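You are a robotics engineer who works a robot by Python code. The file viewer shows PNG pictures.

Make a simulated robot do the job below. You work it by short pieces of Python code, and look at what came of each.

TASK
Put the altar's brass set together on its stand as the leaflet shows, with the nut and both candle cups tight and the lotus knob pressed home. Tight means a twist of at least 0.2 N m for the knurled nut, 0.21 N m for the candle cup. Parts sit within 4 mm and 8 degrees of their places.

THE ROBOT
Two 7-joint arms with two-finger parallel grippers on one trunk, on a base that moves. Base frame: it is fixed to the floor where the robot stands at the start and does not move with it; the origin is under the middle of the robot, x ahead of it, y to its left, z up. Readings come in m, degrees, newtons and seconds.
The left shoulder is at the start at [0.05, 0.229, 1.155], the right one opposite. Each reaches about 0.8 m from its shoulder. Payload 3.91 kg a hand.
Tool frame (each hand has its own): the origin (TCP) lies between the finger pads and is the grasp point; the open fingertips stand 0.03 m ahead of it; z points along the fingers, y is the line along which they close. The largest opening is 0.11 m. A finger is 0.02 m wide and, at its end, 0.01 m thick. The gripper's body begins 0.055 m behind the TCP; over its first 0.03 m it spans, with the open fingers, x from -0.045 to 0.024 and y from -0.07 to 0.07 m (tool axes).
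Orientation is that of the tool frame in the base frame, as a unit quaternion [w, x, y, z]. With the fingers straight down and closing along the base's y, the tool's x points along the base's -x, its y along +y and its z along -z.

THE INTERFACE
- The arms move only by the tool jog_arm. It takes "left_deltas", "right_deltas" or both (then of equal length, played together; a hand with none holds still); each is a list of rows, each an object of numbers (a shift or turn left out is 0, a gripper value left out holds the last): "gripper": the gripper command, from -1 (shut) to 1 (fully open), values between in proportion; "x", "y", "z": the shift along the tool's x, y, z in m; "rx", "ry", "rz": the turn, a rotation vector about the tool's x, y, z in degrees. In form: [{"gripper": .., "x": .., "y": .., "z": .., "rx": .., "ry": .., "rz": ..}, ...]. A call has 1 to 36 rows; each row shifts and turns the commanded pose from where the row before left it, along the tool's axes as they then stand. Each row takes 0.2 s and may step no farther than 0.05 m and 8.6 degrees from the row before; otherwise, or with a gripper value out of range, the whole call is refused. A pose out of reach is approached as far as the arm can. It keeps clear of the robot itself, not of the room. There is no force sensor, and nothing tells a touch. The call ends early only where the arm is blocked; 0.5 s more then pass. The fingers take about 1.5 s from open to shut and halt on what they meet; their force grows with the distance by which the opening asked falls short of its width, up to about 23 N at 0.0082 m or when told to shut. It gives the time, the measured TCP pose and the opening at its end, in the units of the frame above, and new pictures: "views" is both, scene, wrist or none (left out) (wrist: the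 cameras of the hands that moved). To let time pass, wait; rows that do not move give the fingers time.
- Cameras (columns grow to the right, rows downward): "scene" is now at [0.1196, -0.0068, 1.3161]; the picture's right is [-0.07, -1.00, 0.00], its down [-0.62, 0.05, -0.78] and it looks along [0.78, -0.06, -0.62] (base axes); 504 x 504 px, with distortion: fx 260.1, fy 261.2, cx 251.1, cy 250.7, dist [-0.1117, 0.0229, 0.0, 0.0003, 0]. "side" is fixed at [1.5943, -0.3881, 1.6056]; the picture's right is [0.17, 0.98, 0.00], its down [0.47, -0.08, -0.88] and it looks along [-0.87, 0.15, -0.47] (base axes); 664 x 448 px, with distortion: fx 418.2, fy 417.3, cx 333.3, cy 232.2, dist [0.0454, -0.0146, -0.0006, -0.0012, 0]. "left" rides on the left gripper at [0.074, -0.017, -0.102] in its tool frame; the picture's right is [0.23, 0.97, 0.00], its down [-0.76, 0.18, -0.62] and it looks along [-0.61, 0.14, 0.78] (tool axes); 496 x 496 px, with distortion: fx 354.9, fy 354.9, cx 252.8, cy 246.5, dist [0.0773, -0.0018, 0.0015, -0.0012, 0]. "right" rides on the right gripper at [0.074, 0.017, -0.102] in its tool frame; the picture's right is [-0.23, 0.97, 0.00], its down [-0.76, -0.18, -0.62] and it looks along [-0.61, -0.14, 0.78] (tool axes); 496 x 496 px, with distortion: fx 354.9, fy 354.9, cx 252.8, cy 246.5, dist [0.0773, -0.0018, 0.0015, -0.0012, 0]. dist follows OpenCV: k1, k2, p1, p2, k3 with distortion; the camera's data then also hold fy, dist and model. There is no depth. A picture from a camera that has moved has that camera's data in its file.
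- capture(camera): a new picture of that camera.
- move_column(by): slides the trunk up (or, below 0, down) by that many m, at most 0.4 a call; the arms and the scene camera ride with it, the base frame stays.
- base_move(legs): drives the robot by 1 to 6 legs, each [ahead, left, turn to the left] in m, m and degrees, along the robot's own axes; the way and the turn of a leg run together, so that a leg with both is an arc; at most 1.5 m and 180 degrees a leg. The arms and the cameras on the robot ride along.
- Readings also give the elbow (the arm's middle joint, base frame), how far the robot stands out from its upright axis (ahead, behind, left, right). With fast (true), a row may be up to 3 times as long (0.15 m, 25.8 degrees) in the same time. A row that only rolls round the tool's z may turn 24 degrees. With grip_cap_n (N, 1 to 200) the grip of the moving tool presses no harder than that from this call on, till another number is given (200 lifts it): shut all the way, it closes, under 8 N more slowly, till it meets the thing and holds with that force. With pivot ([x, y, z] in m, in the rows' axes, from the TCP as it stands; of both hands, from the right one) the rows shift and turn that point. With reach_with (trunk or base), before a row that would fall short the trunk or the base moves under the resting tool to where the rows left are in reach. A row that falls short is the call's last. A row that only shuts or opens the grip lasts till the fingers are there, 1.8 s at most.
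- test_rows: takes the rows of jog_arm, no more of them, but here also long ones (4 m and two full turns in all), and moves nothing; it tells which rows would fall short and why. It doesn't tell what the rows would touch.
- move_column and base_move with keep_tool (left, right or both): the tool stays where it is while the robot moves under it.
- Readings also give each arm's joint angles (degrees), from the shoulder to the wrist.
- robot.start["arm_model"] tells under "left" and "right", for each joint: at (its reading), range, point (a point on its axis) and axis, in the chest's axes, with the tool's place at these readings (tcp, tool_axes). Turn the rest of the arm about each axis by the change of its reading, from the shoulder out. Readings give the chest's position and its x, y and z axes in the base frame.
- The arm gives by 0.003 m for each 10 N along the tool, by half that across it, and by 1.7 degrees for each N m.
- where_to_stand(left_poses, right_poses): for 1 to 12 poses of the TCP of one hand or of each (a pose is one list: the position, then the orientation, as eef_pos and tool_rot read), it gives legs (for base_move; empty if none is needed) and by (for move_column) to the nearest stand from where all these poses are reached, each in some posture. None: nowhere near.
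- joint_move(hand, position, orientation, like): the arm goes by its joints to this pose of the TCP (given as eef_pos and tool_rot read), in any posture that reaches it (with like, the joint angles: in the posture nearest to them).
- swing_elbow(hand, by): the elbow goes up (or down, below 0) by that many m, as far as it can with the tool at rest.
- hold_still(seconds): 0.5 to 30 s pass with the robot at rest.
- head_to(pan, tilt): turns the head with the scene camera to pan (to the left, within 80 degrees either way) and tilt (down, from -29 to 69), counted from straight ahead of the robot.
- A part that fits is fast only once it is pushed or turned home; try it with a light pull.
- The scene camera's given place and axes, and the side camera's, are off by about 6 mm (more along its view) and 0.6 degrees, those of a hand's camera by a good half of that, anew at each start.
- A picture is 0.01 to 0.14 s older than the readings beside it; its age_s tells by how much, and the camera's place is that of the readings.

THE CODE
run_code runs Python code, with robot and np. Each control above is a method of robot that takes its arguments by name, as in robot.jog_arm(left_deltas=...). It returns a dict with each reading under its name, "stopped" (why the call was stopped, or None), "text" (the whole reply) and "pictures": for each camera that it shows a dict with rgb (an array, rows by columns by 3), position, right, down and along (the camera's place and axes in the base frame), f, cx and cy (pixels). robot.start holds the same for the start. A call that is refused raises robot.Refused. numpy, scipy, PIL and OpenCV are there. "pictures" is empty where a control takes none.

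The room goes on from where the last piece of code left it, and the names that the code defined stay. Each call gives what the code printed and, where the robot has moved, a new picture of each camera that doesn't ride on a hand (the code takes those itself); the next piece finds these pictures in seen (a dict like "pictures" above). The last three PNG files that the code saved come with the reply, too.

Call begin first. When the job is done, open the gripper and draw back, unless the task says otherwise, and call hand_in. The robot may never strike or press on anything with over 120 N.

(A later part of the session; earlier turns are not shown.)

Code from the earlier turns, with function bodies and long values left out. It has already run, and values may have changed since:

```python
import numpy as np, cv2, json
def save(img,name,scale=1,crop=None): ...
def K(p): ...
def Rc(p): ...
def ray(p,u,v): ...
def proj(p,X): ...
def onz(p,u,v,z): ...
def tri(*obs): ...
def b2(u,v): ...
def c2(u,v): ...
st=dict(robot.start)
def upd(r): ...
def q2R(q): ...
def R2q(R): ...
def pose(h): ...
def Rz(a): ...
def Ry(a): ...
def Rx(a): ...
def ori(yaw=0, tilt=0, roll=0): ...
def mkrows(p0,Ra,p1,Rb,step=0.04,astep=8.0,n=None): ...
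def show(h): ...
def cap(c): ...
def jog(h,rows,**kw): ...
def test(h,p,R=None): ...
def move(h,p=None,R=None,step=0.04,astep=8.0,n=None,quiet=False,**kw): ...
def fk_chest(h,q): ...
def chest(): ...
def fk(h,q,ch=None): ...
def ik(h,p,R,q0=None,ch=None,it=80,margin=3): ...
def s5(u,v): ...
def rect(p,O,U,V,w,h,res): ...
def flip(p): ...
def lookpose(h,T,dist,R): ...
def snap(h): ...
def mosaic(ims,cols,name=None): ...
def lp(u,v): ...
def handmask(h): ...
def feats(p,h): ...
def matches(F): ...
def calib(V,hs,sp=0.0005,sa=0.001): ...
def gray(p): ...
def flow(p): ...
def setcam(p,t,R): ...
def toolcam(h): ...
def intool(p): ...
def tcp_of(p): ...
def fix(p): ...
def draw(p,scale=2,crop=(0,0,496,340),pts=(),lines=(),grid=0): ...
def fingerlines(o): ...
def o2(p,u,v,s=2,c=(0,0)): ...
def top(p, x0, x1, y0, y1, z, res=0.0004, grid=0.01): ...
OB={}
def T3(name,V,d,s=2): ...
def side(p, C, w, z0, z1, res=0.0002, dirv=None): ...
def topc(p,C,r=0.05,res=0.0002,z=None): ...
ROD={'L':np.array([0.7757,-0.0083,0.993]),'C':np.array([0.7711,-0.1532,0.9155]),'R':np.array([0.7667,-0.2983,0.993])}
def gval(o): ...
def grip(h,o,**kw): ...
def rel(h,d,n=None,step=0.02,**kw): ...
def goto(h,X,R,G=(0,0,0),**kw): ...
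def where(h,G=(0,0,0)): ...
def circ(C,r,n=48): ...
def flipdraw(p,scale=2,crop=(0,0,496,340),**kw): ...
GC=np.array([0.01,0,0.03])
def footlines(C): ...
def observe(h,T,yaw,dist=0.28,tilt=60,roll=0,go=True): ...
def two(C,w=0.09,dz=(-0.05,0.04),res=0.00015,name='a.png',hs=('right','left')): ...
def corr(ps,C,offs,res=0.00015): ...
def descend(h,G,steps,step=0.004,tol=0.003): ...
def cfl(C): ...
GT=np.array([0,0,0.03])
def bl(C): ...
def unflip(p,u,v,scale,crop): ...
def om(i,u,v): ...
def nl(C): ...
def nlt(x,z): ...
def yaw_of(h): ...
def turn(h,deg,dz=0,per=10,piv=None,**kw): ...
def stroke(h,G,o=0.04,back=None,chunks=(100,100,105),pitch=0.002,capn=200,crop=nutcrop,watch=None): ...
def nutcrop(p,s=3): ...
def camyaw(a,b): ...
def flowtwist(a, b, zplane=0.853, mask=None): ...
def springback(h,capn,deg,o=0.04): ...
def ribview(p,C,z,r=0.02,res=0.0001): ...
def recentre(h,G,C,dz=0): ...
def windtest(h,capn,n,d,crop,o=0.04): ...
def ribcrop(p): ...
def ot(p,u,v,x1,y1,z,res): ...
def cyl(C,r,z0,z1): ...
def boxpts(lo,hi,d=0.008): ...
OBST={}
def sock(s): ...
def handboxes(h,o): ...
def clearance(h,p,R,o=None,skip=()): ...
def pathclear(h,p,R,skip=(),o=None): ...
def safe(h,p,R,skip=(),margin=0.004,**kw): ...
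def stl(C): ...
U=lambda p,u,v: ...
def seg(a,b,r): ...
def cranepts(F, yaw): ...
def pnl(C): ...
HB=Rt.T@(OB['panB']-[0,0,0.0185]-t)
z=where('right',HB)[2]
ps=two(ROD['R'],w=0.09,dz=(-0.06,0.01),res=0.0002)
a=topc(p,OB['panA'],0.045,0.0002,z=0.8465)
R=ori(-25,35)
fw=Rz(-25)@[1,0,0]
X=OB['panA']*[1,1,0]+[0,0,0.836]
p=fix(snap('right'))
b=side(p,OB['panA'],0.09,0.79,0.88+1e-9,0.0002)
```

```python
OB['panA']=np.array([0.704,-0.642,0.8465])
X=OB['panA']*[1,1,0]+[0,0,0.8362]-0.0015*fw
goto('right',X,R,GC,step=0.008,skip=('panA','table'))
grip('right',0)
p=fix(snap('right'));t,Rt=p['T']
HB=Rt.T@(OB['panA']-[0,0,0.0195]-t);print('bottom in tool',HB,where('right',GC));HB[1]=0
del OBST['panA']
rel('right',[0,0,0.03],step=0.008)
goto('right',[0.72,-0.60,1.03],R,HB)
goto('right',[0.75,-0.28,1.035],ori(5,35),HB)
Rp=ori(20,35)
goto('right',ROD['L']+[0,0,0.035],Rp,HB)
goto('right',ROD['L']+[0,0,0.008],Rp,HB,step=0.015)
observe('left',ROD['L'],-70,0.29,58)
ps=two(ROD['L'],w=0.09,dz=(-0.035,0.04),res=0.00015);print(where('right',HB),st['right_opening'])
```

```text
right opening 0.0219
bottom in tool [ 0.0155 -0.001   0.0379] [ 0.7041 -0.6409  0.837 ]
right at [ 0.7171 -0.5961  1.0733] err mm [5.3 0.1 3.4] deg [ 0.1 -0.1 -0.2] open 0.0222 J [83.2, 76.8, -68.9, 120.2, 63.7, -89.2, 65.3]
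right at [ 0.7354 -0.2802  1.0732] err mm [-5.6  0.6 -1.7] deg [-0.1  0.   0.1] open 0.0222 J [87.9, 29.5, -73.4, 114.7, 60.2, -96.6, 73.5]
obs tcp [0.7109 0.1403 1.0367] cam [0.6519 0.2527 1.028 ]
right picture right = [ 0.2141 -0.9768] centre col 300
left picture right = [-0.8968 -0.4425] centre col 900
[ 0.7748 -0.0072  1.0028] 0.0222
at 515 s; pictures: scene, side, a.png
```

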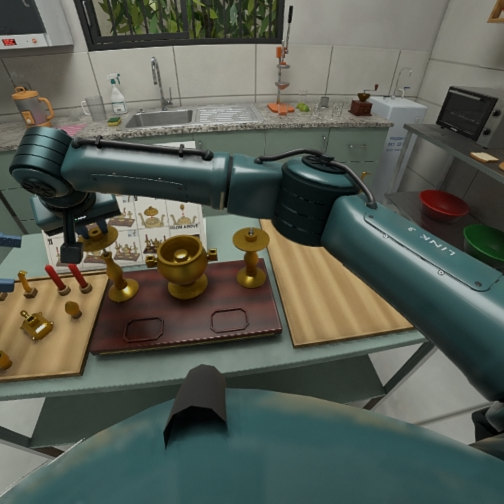

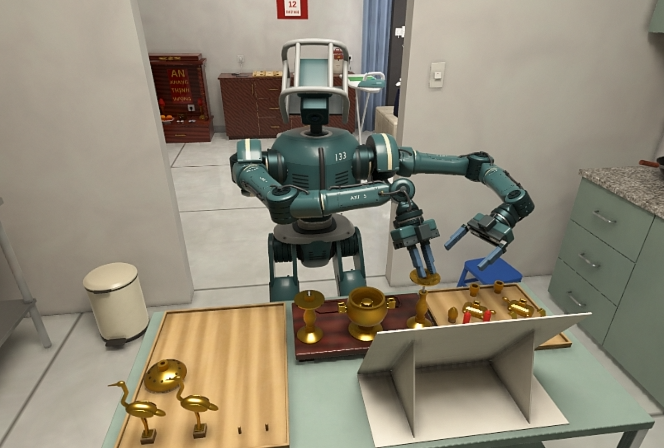

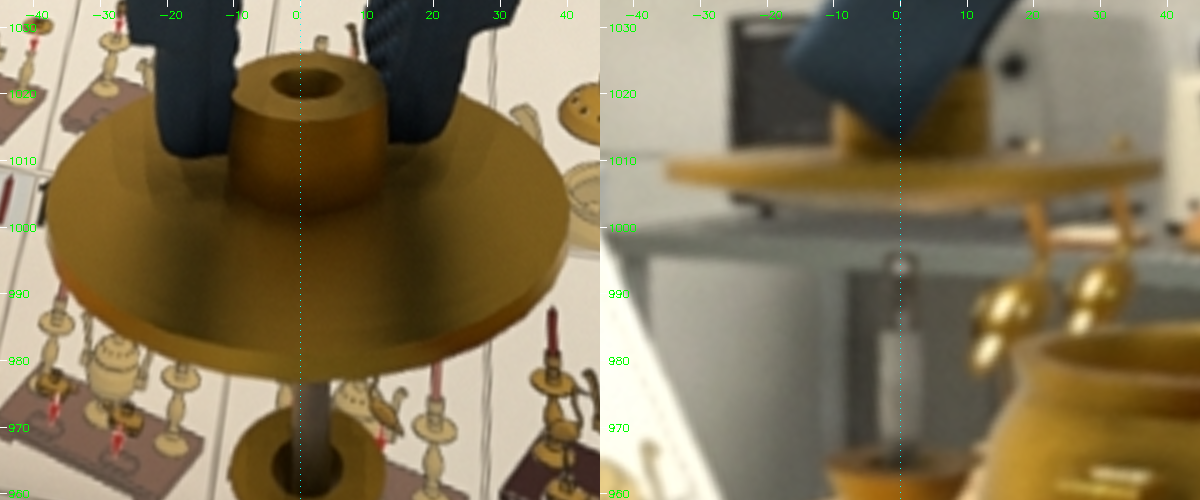

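```python
rel('right',corr(ps,ROD['L'],[-1.5,13]))
z=where('right',HB)[2]
ok=descend('right',HB,[0.010,0.005,0.005,0.005,0.005,z-0.03-0.9635],step=0.0025)
ps=two(ROD['L'],w=0.09,dz=(-0.06,0.01),res=0.00015)
```

```text
correction mm [2.0648 0.2222]
down 10.0 [ 0.7807 -0.0059  0.9949] lag mm 1.2
down 15.0 [ 0.7786 -0.007   0.9889] lag mm 0.2
down 20.0 [ 0.7797 -0.0065  0.9853] lag mm 1.6
down 25.0 [ 0.7779 -0.0071  0.9815] lag mm 2.8
down 30.0 [ 0.779  -0.0069  0.9764] lag mm 2.7
down 40.2 [ 0.7797 -0.0065  0.9649] lag mm 1.4
right picture right = [ 0.2201 -0.9755] centre col 300
left picture right = [-0.8965 -0.443 ] centre col 900
at 521 s; pictures: scene, side, a.png
```

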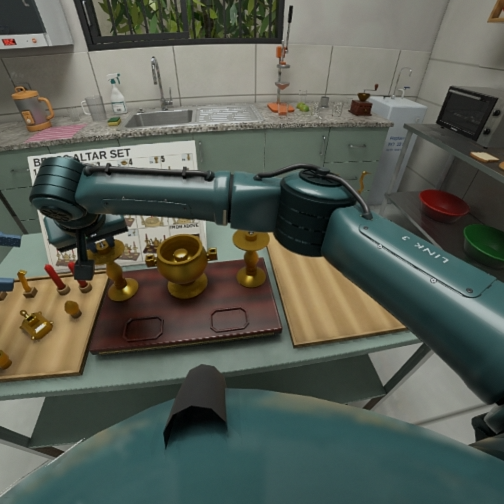

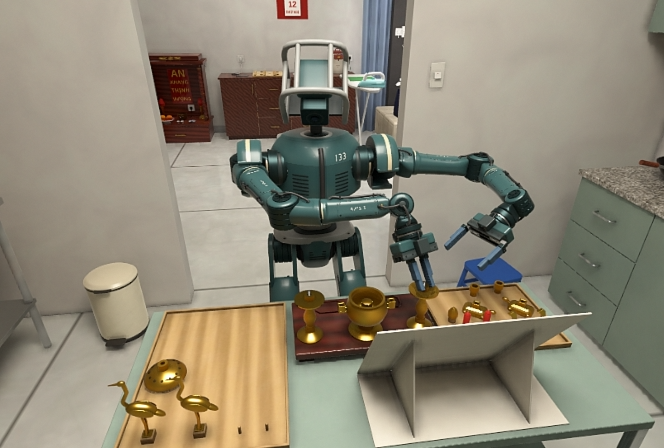

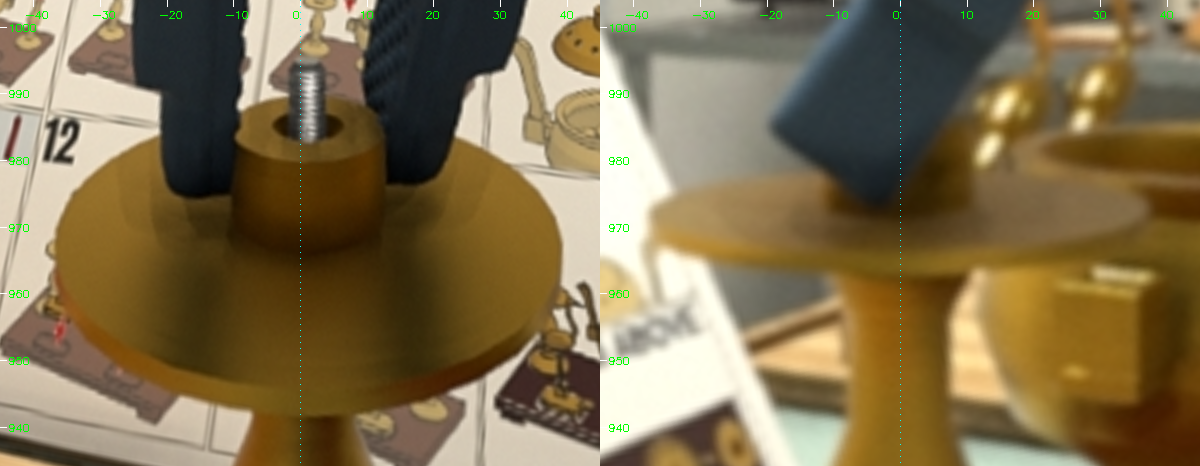

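```python
rel('right',[0,0,-0.0012])
grip('right',0.046);jog('right',[{'z':-0.015}]*3)
OBST['rodL']=np.vstack([OBST['rodL'],cyl(ROD['L'],0.038,0.962,0.968),cyl(ROD['L'],0.012,0.962,0.982)])
ps=two(ROD['L'],w=0.09,dz=(-0.06,0.01),res=0.0002)
grip('right',0.11)
safe('right',[0.66,-0.25,1.09],ori(30,45))
safe('left',[0.64,0.22,1.04],ori(-60,20))
grip('left',0.046)
V=[];CM=np.array([0.641,0.258,0.861])
for yaw in(-45,30):
    R=ori(yaw,0);safe('left',lookpose('left',CM-[0,0,0.0]+Rz(yaw)@[0.03,0,0],0.25,R),R);V.append(fix(snap('left')))
_=mosaic([top(p,0.615,0.665,0.19,0.325,0.861,0.00015) for p in V],1,'b.png')
```

```text
right opening 0.0458
right picture right = [ 0.2394 -0.9709] centre col 225
left picture right = [-0.897 -0.442] centre col 674
right opening 0.11
right at [ 0.6595 -0.2539  1.0892] err mm [-0.5 -3.9 -0.8] deg [ 0.1 -0.2  0.5] open 0.11 J [86.9, 37.1, -71.4, 134.3, 58.8, -84.3, 64.3]
left opening 0.0458
at 532 s; pictures: scene, side, a.png, b.png
```

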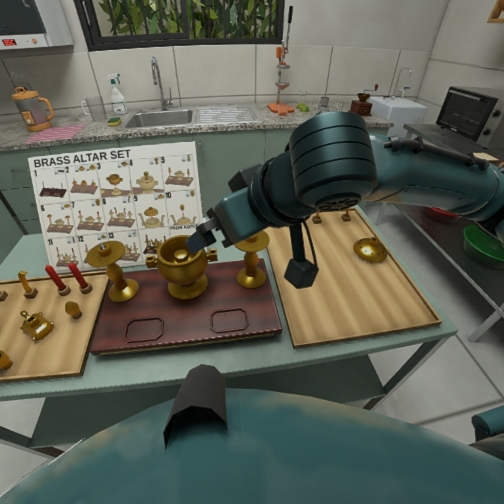

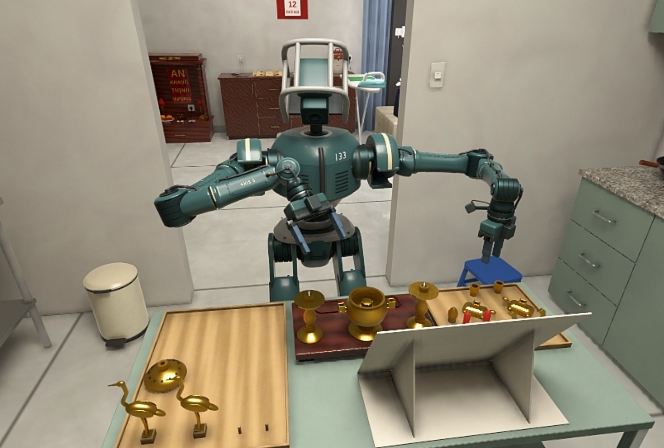

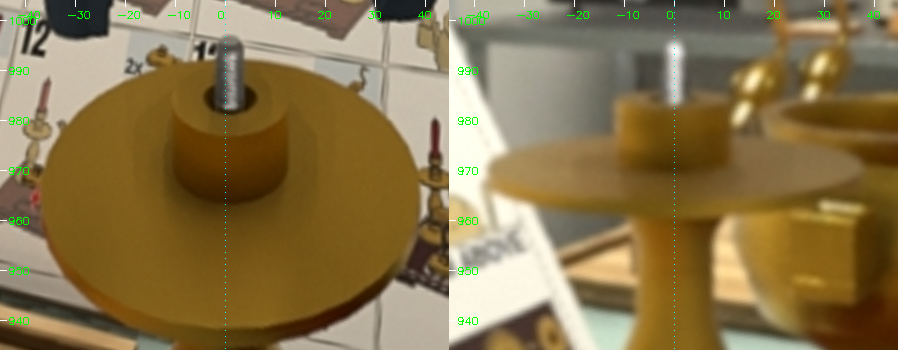

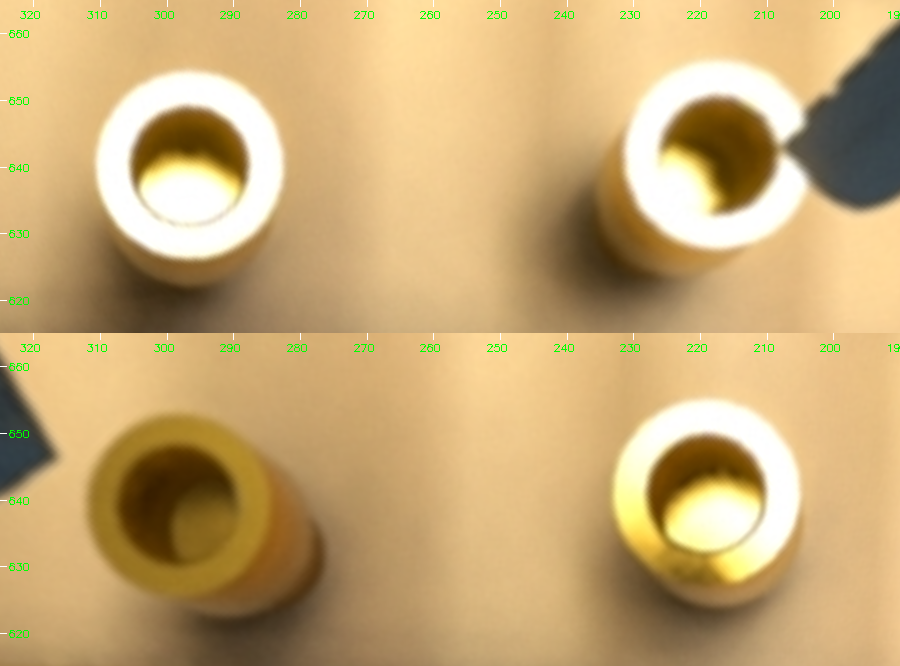

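```python
OB['cup1']=np.array([0.6415,0.218,0.8605]);OB['cup2']=np.array([0.6398,0.2974,0.8605])
def cpl(C,s=-1):return [circ(C,0.0138),circ(C,0.0088),circ(C+[0,0,s*0.017],0.0138),circ(C+[0,0,s*0.032],0.0098)]
def pickcup(n):
    R=ori(0,0)
    goto('left',OB[n]+[0,0,0.03],R,GT);goto('left',OB[n]+[0,0,0.003],R,GT,step=0.01,skip=(n,))
    goto('left',OB[n]+[0,0,-0.0145],R,GT,step=0.005,skip=(n,));print(where('left',GT))
    p=fix(snap('left'));return p
p=pickcup('cup1');t,Rt=p['T'];print(Rt.T@(OB['cup1']-t))
a=flipdraw(p,4,(170,100,340,260),lines=cpl(OB['cup1']));pt=intool(p)
b=top(pt,-0.02,0.02+1e-9,-0.02,0.02+1e-9,0.0155,0.0000625,0.005)
save(np.hstack([a,b]),'a.png')
```

```text
left at [0.6389 0.2187 0.8954] err mm [-2.6  0.7  1.9] deg [ 0.5 -0.2 -0.1] open 0.0458 J [46.5, 81.5, -55.6, 107.3, 81.3, -83.4, 24.5]
[0.6418 0.2167 0.8458]
[0.0009 0.0007 0.0157]
at 536 s; pictures: scene, side, a.png
```

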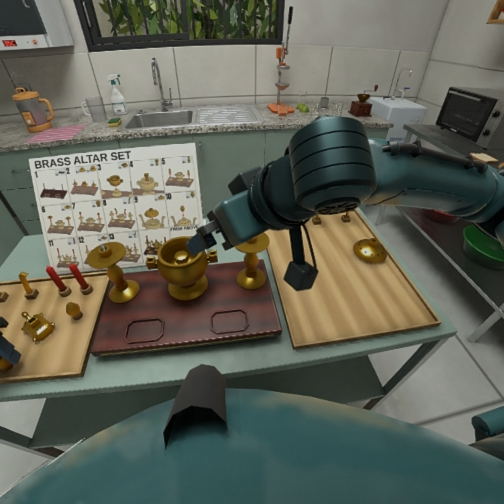

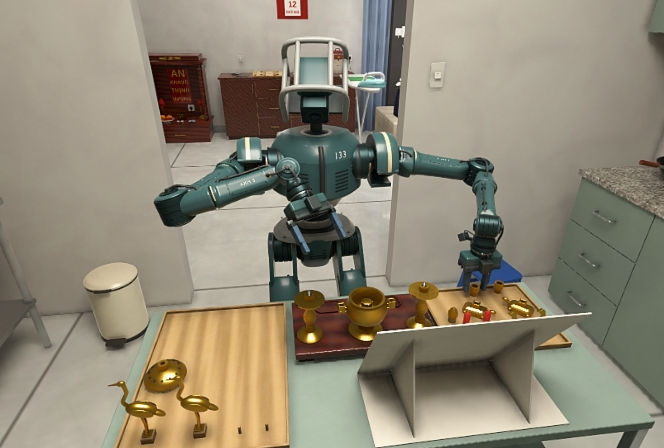

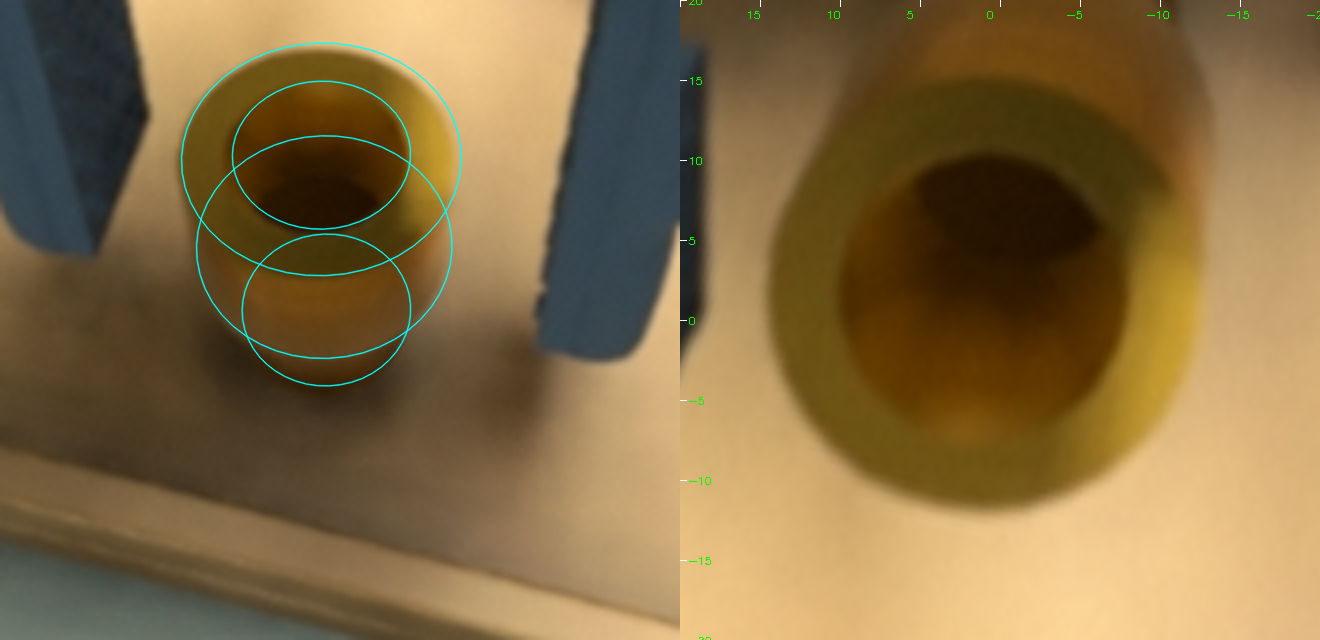

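```python
jog('left',[{'x':0.0014,'y':0.001}])
grip('left',0,grip_cap_n=200)
del OBST['cup1']
rel('left',[0,0,0.03],step=0.01)
p=snap('left');b=top(intool(p),-0.02,0.02+1e-9,-0.02,0.02+1e-9,0.0155,0.0001,0.005)
CB=np.array([0,0,0.0475]);Rp=ori(100,0)
goto('left',[0.68,0.14,1.03],ori(50,0),CB)
goto('left',ROD['L']+[0,0,0.035],Rp,CB)
goto('left',ROD['L']+[0,0,0.008],Rp,CB,step=0.015)
observe('right',ROD['L'],42,0.29,58)
ps=two(ROD['L'],w=0.06,dz=(-0.035,0.055),res=0.00012,hs=('left','right'));print(where('left',CB),st['left_opening'],st['left_joint angles']);save(b,'b.png')
```

```text
left opening 0.0276
obs tcp [ 0.6494 -0.1063  1.0367] cam [ 0.5446 -0.1778  1.028 ]
left picture right = [0.9104 0.4137] centre col 250
right picture right = [ 0.5847 -0.8112] centre col 749
[ 0.7773 -0.0068  1.0023] 0.0276 [95.5, 38.3, -82.8, 84.2, 93.4, -100.9, 146.6]
at 544 s; pictures: scene, side, a.png, b.png
```

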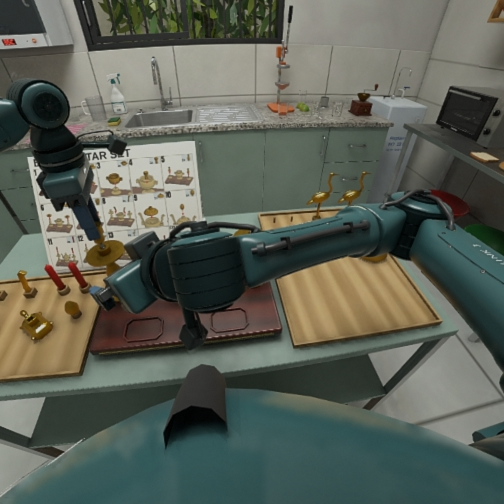

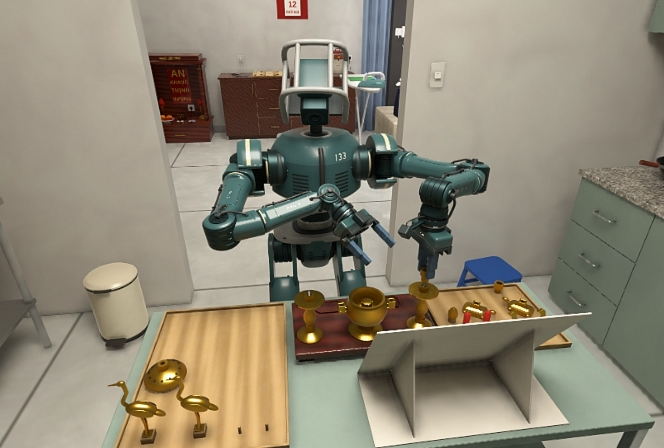

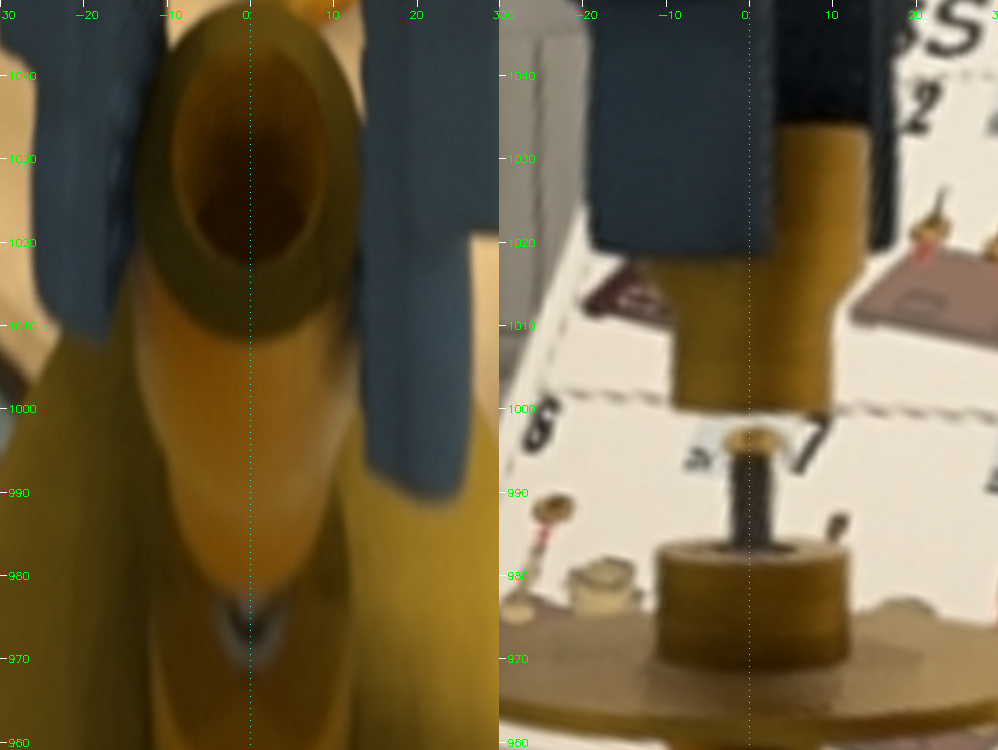

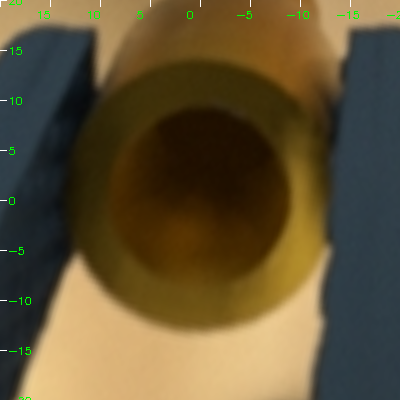

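```python
CB=np.array([0.0004,0,0.0495])
def cupview(k,h='right',res=0.00012):
    q=fix(snap(h));return side(q,ROD[k],0.05,0.972,1.04,res)
ims=[]
for s in[0.006,0.003,0.002,0.002]:
    rel('left',[0,0,-s],step=0.002);print(where('left',CB));ims.append(cupview('L'))
_=mosaic(ims,4,'a.png')
```

```text
[ 0.7779 -0.0089  0.9943]
[ 0.7782 -0.0075  0.9912]
[ 0.7771 -0.0078  0.9909]
[ 0.7783 -0.0077  0.9872]
at 547 s; pictures: scene, side, a.png
```

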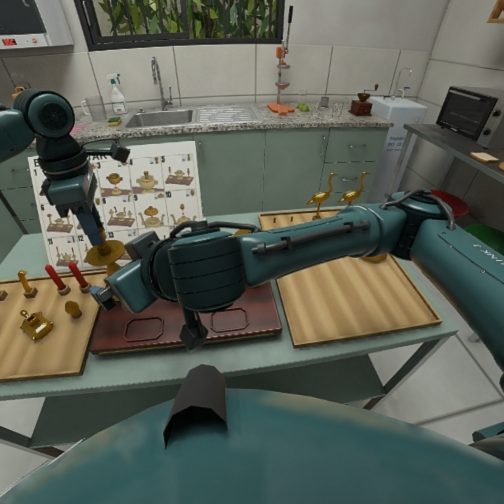

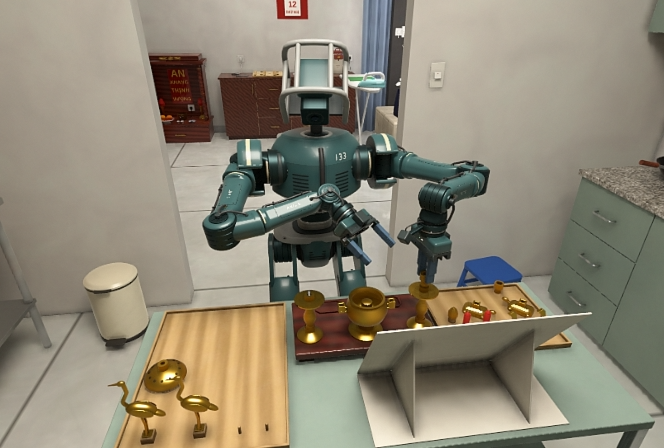

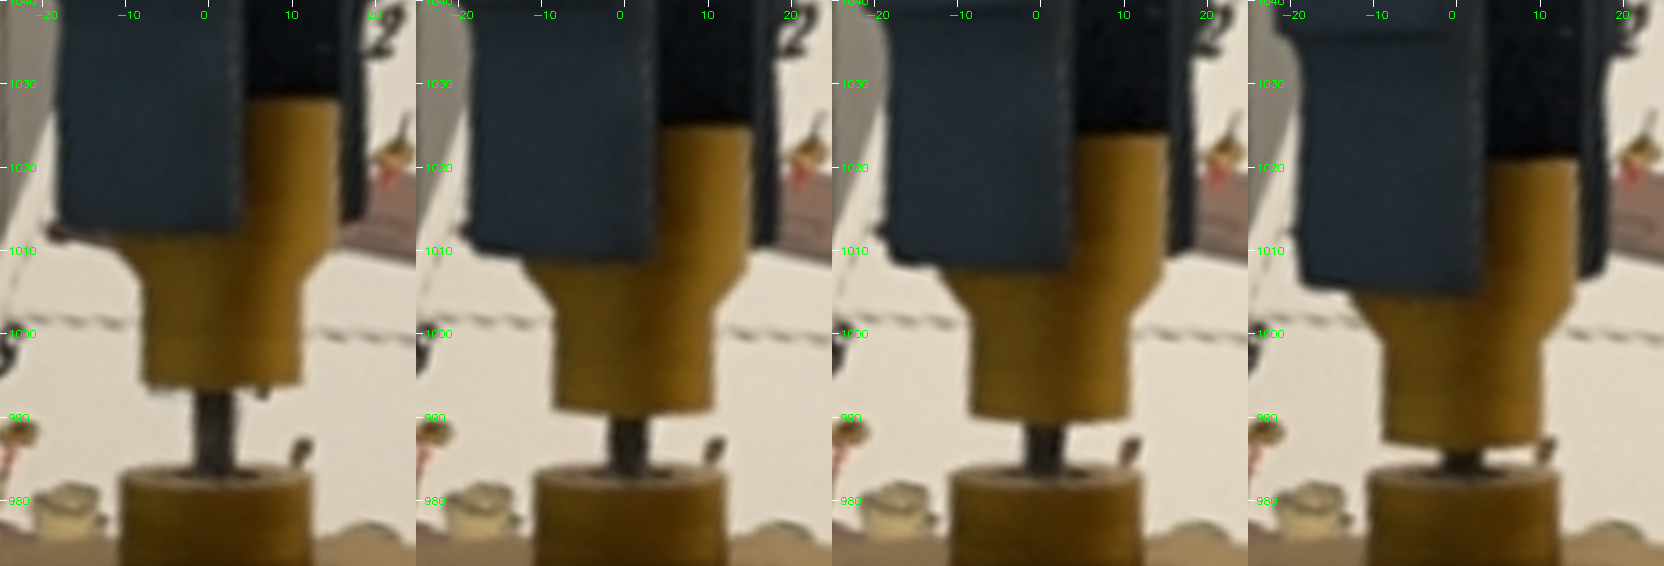

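```python
def cupview(k,h='right',res=0.0001):
    q=fix(snap(h));return side(q,ROD[k],0.036,0.976,1.0,res)
ims=[cupview('L')]
rel('left',[0,0,-0.002],step=0.001);print(where('left',CB));ims.append(cupview('L'))
for c in(100,100,105):
    turn('left',c,0.0003);print(where('left',CB),st['left_joint angles'][6],st['left_opening']);ims.append(cupview('L'))
_=mosaic(ims,5,'a.png')
```

```text
[ 0.7783 -0.0077  0.9872]
[ 0.7779 -0.0073  0.9869] 47.6 0.0274
[ 0.7776 -0.0068  0.9864] -52.6 0.0274
[ 0.7778 -0.0072  0.986 ] -157.8 0.0274
at 555 s; pictures: scene, side, a.png
```

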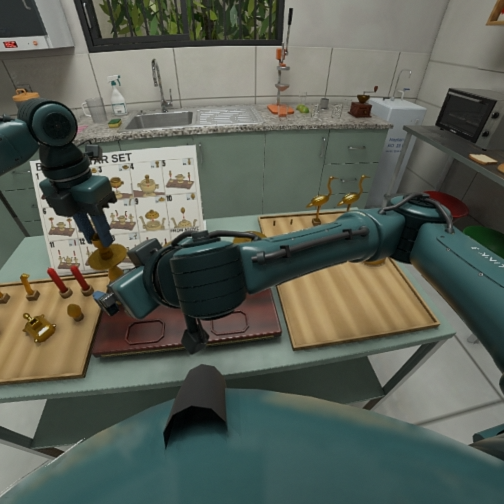

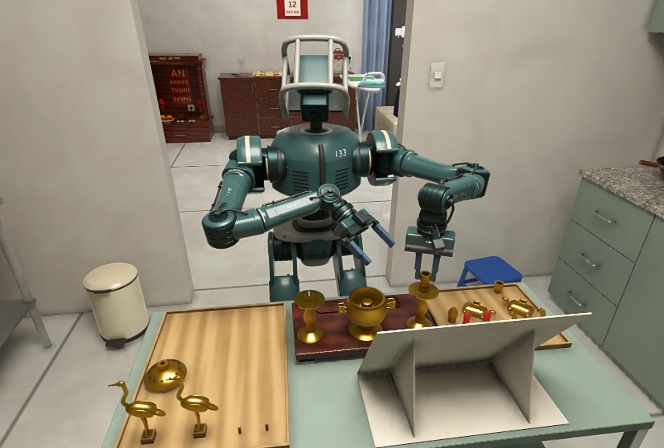

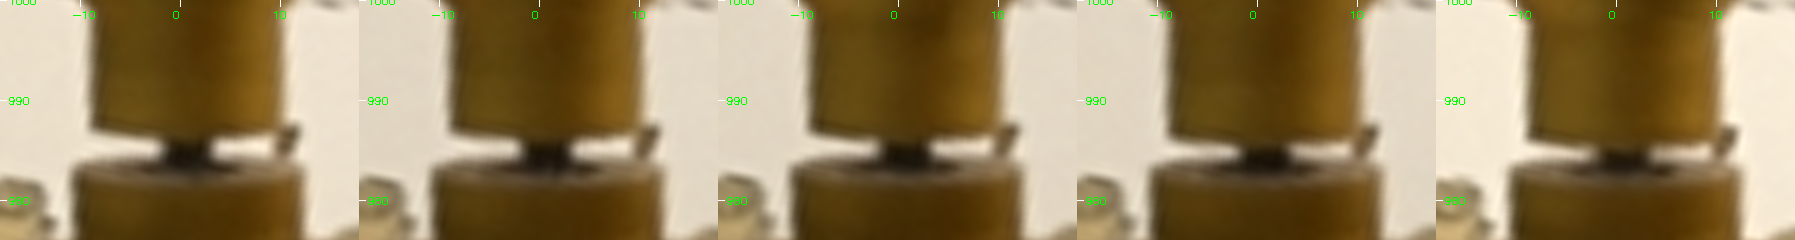

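```python
def stroke2(h,G,C,capn=14,chunks=(105,105,105),pitch=0.001,o=0.04,view=None,ztarget=None):
    grip(h,o)
    turn(h,-(158-st[h+'_joint angles'][6]),0,per=20)
    w=where(h,G);d=np.array([C[0]-w[0],C[1]-w[1],0 if ztarget is None else ztarget-w[2]])
    if np.linalg.norm(d)>0.0015: rel(h,d*0.8);print('recentred',d*1e3)
    b0=snap(h);y0=yaw_of(h)
    grip(h,0,grip_cap_n=capn);tot=0;out=[];ims=[]
    for c in chunks:
        turn(h,c,pitch*c/360);tot+=c;a=snap(h)
        out.append((round(float((camyaw(b0,a)[2]+tot+180)%360-180),2),round(float((yaw_of(h)-y0+tot+180)%360-180),2),round(float(where(h,G)[2]),4)))
        if view: ims.append(view())
    print(out,st[h+'_opening']);return ims
CL=np.array([0.7778,-0.0073]);ims=[]
for k in range(3): ims+=stroke2('left',CB,CL,view=lambda:cupview('L'),ztarget=0.986-0.001*k)
_=mosaic(ims,3,'a.png')
```

```text
left opening 0.0407
recentred [0.2715 1.5278 1.5992]
left opening 0.028
[(-0.35, -0.39, 0.9867), (-0.4, -0.27, 0.9864), (-0.3, -0.36, 0.9862)] 0.0279
left opening 0.0398
recentred [-0.7916  0.9538 -1.6005]
left opening 0.0276
[(0.19, 0.19, 0.9857), (-0.22, -0.27, 0.9836), (-0.2, -0.25, 0.9838)] 0.0275
left opening 0.0396
recentred [ 0.5233 -1.8475  0.0011]
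left opening 0.0277
[(-0.24, -0.05, 0.9847), (-0.16, -0.11, 0.9844), (-0.38, -0.14, 0.9841)] 0.0277
at 595 s; pictures: scene, side, a.png
```

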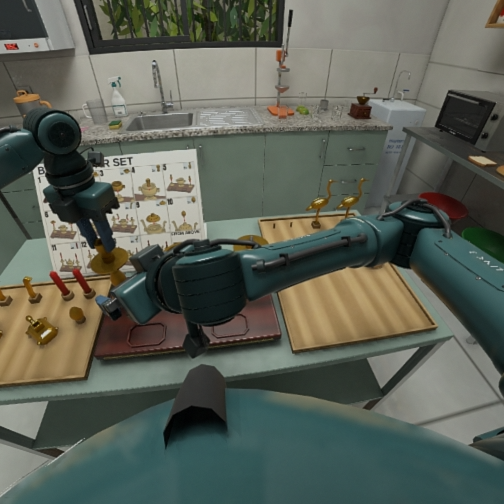

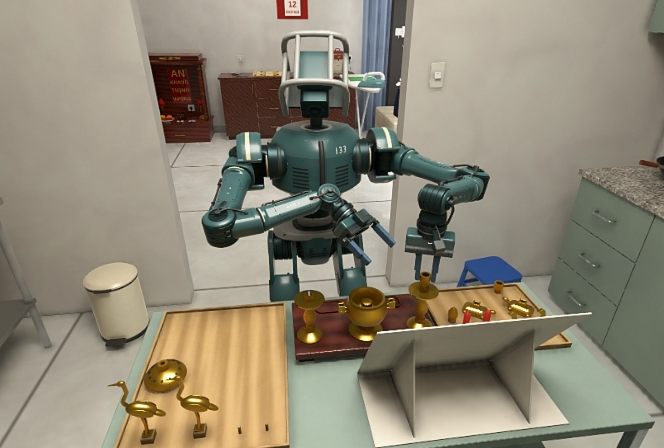

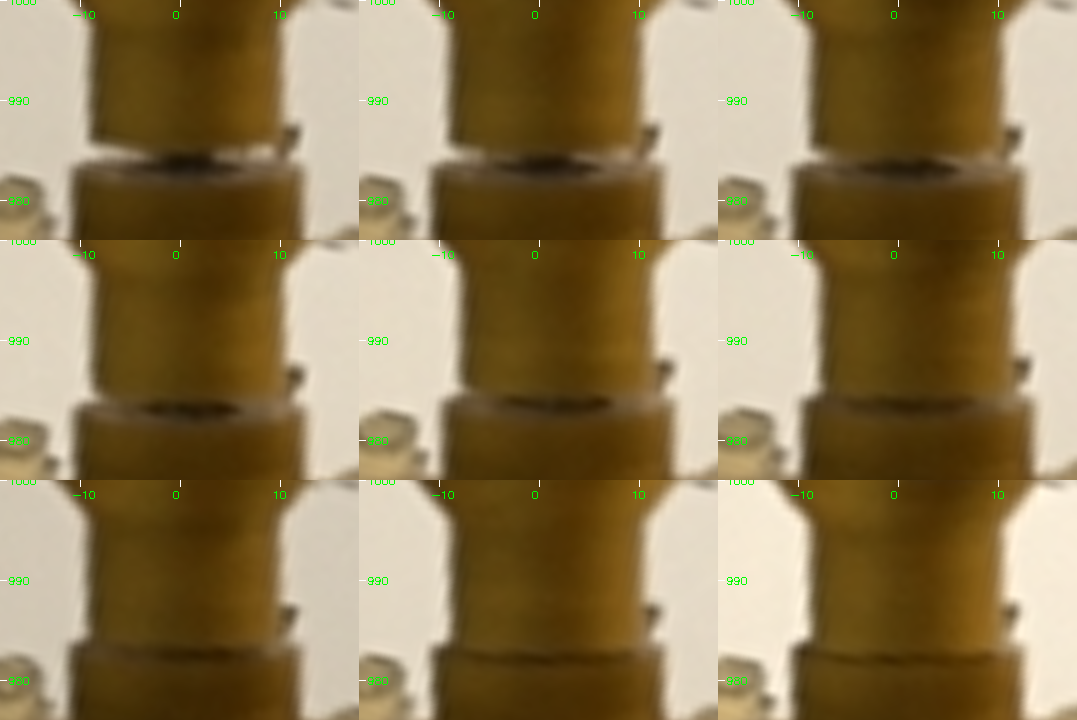

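```python
ims=stroke2('left',CB,CL,capn=16,chunks=(20,30,30,30,30,30,30,30,30,30),view=lambda:cupview('L'),ztarget=0.983,pitch=0.0005)
_=mosaic(ims,5,'a.png');print(st['chest position'])
```

```text
left opening 0.0397
recentred [-1.321  -0.0656 -1.1991]
left opening 0.0273
[(-0.34, -0.31, 0.9838), (-0.23, -0.26, 0.9838), (-0.26, -0.34, 0.9837), (-0.18, -0.18, 0.9836), (-0.08, -0.04, 0.9836), (-0.05, -0.01, 0.9836), (-0.17, -0.15, 0.9844), (0.27, 0.25, 0.9833), (0.32, 0.35, 0.9847), (-0.23, -0.18, 0.9847)] 0.0274
[0.2571, -0.2102, 1.1749]
at 611 s; pictures: scene, side, a.png
```

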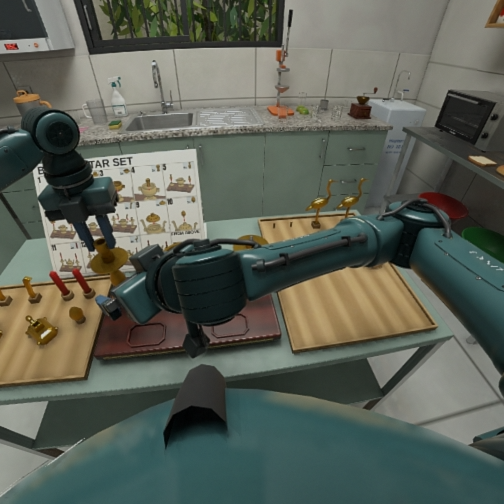

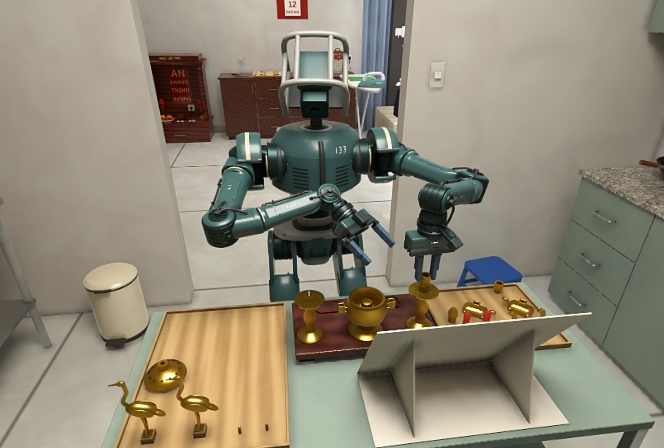

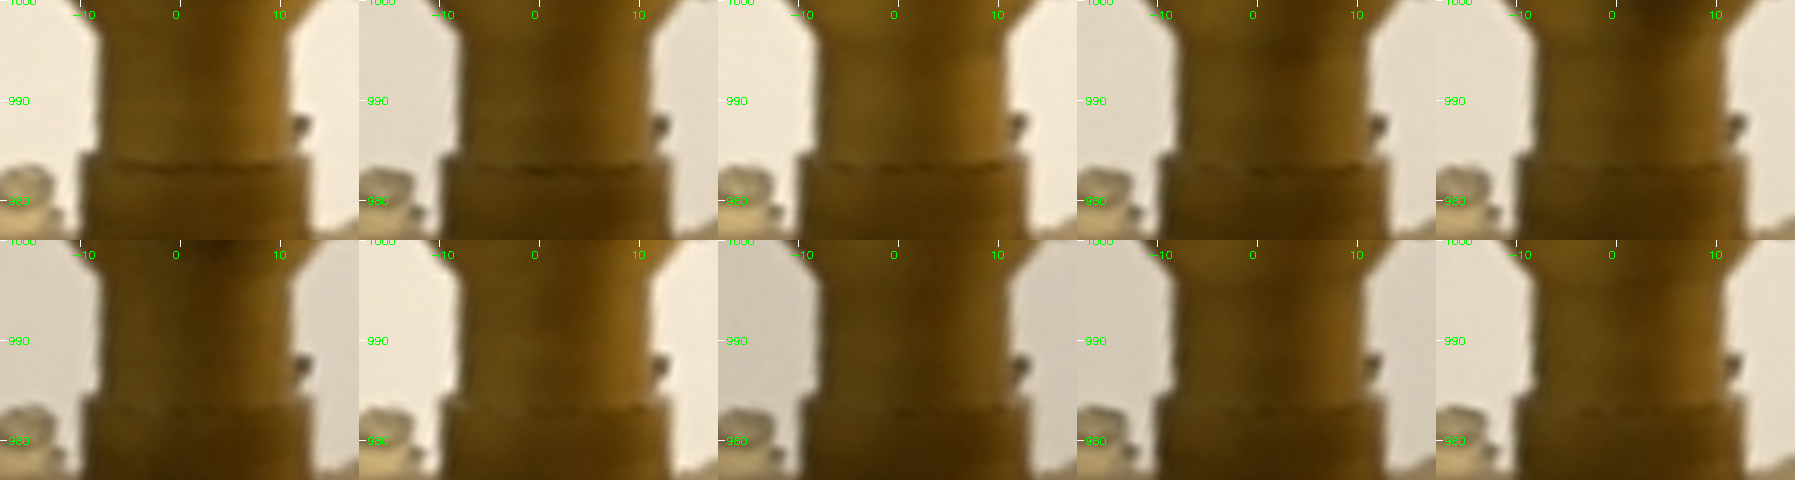

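```python
grip('left',0.04)
turn('left',-(40-st['left_joint angles'][6]),0,per=20)
recentre('left',CB,CL)
turn('left',5,0,per=2.5)
def cupcrop(p): return np.clip(255*(flipdraw(p,3,(200,140,310,250))/255.)**0.7,0,255).astype(np.uint8)
ims=windtest('left',200,10,5,cupcrop)
_=mosaic(ims[::2],6,'a.png')
```

```text
left opening 0.0405
recentred by [ 1.8951 -0.2568  0.    ]
left opening 0.0255
left opening 0.0396
lag by camera [np.float64(0.33), np.float64(0.52), np.float64(0.46), np.float64(0.45), np.float64(0.79), np.float64(0.68), np.float64(0.71), np.float64(0.75), np.float64(0.62), np.float64(0.35)] by tcp [np.float64(0.49), np.float64(0.75), np.float64(0.58), np.float64(0.49), np.float64(0.85), np.float64(0.74), np.float64(0.8), np.float64(0.92), np.float64(0.8), np.float64(0.51)] after opening -0.16 flow (array([ 0.25, -0.11, -0.29]), array([ 0.08, -0.24, -0.3 ]), 117)
at 624 s; pictures: scene, side, a.png
```

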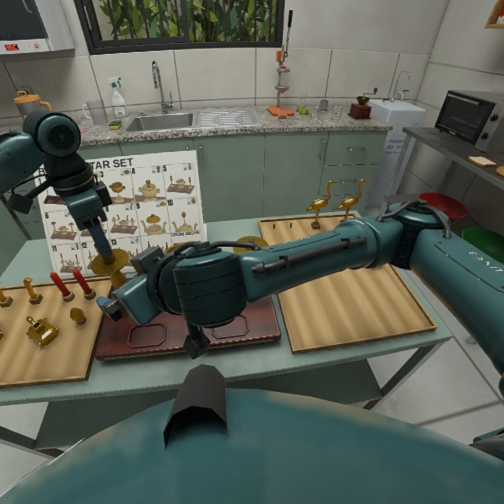

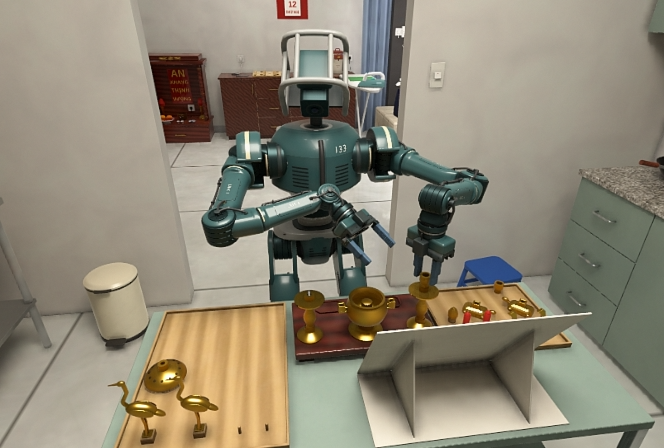

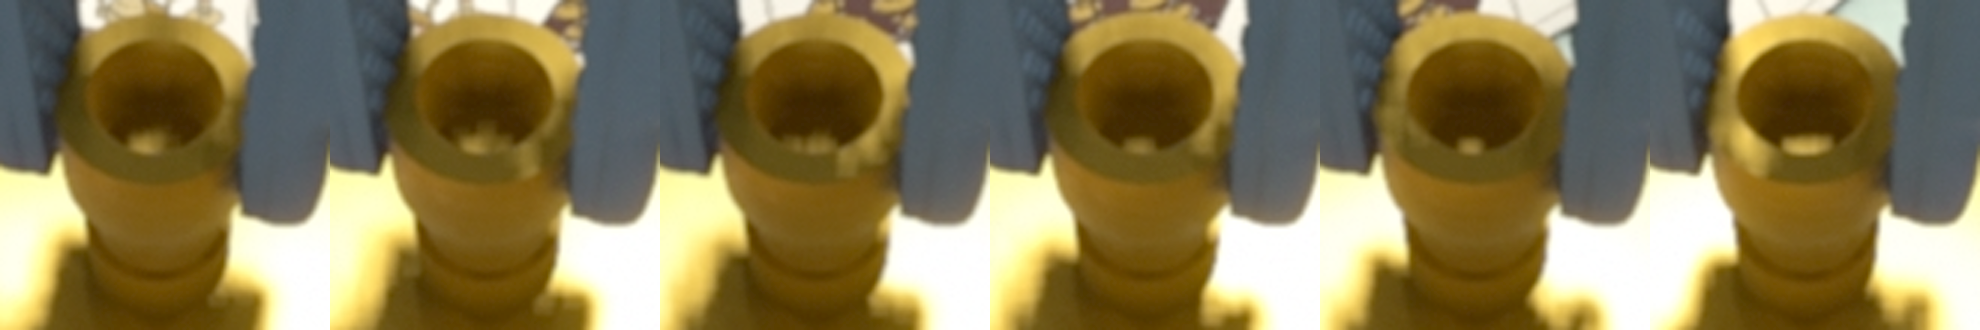

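```python
rel('left',[0,0,0.04],step=0.01)
OBST['rodL']=np.vstack([OBST['rodL'],cyl(ROD['L'],0.014,0.982,1.018)])
grip('left',0.046)
safe('right',[0.64,-0.25,1.06],ori(45,55))
safe('right',[0.64,-0.43,1.05],ori(55,55))
safe('left',[0.68,0.20,1.05],ori(-10,0))
p=pickcup('cup2')
save(top(intool(p),-0.02,0.02+1e-9,-0.02,0.02+1e-9,0.0155,0.0001,0.005),'a.png');t,Rt=p['T'];print(Rt.T@(OB['cup2']-t))
```

```text
left opening 0.0456
right at [ 0.6426 -0.2502  1.0618] err mm [ 2.6 -0.2  1.8] deg [ 0.3 -0.1  0.2] open 0.11 J [78.1, 48.8, -80.2, 141.2, 42.5, -60.0, 56.0]
right at [ 0.6368 -0.4282  1.0508] err mm [-3.2  1.8  0.8] deg [-0.3 -0.   0.2] open 0.11 J [76.3, 90.9, -79.5, 135.2, 103.7, -34.5, -19.7]
left at [0.6778 0.1971 1.0509] err mm [-2.2 -2.9  0.9] deg [ 0.2  0.2 -0.2] open 0.0456 J [86.2, 74.1, -71.8, 101.0, 91.8, -104.8, 16.9]
[0.6403 0.2961 0.8473]
[-0.0003  0.0015  0.0165]
at 634 s; pictures: scene, side, a.png
```

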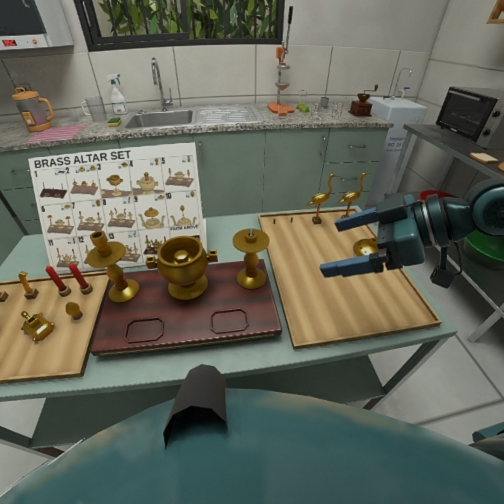

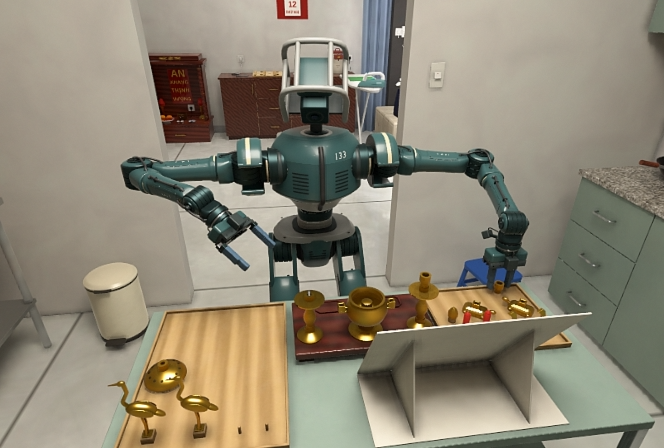

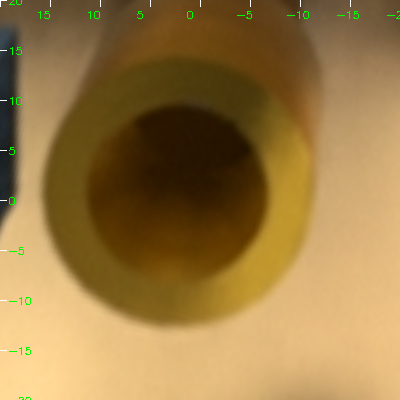

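```python
jog('left',[{'x':0.0003,'y':0.002,'z':0.001}])
grip('left',0,grip_cap_n=200)
del OBST['cup2']
rel('left',[0,0,0.03],step=0.01)
p=snap('left');b=top(intool(p),-0.02,0.02+1e-9,-0.02,0.02+1e-9,0.0155,0.0001,0.005)
CB=np.array([0,0,0.0495]);Rp=ori(85,0)
goto('left',[0.66,0.14,1.04],ori(30,0),CB)
goto('left',[0.68,-0.15,1.04],ori(60,0),CB)
goto('left',ROD['R']+[0,0,0.035],Rp,CB)
goto('left',ROD['R']+[0,0,0.008],Rp,CB,step=0.015)
observe('right',ROD['R'],50,0.28,58)
ps=two(ROD['R'],w=0.06,dz=(-0.035,0.055),res=0.00012,hs=('left','right'));print(where('left',CB),st['left_opening'],st['left_joint angles']);save(b,'b.png')
```

```text
left opening 0.0271
left at [0.6635 0.1413 1.086 ] err mm [ 3.5  1.3 -3.5] deg [ 0.2  0.1 -0.1] open 0.0271 J [88.6, 69.4, -66.8, 107.5, 96.2, -111.1, 69.3]
left at [ 0.6771 -0.153   1.0899] err mm [-2.9 -3.   0.4] deg [-0.  -0.2  0. ] open 0.0271 J [102.6, 24.6, -82.4, 98.8, 103.5, -100.6, 136.4]
left at [ 0.7717 -0.2969  1.0785] err mm [4.5 1.1 0. ] deg [-0.2  0.   0.2] open 0.0271 J [102.3, -9.5, -87.0, 48.3, 98.6, -98.6, 144.3]
obs tcp [ 0.6622 -0.4071  1.0355] cam [ 0.5684 -0.4924  1.0268]
left picture right = [0.9895 0.1448] centre col 250
right picture right = [ 0.6976 -0.7165] centre col 749
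[ 0.7663 -0.2972  1.0037] 0.0271 [99.6, -8.1, -87.9, 52.4, 97.0, -96.5, 146.2]
at 644 s; pictures: scene, side, a.png, b.png
```

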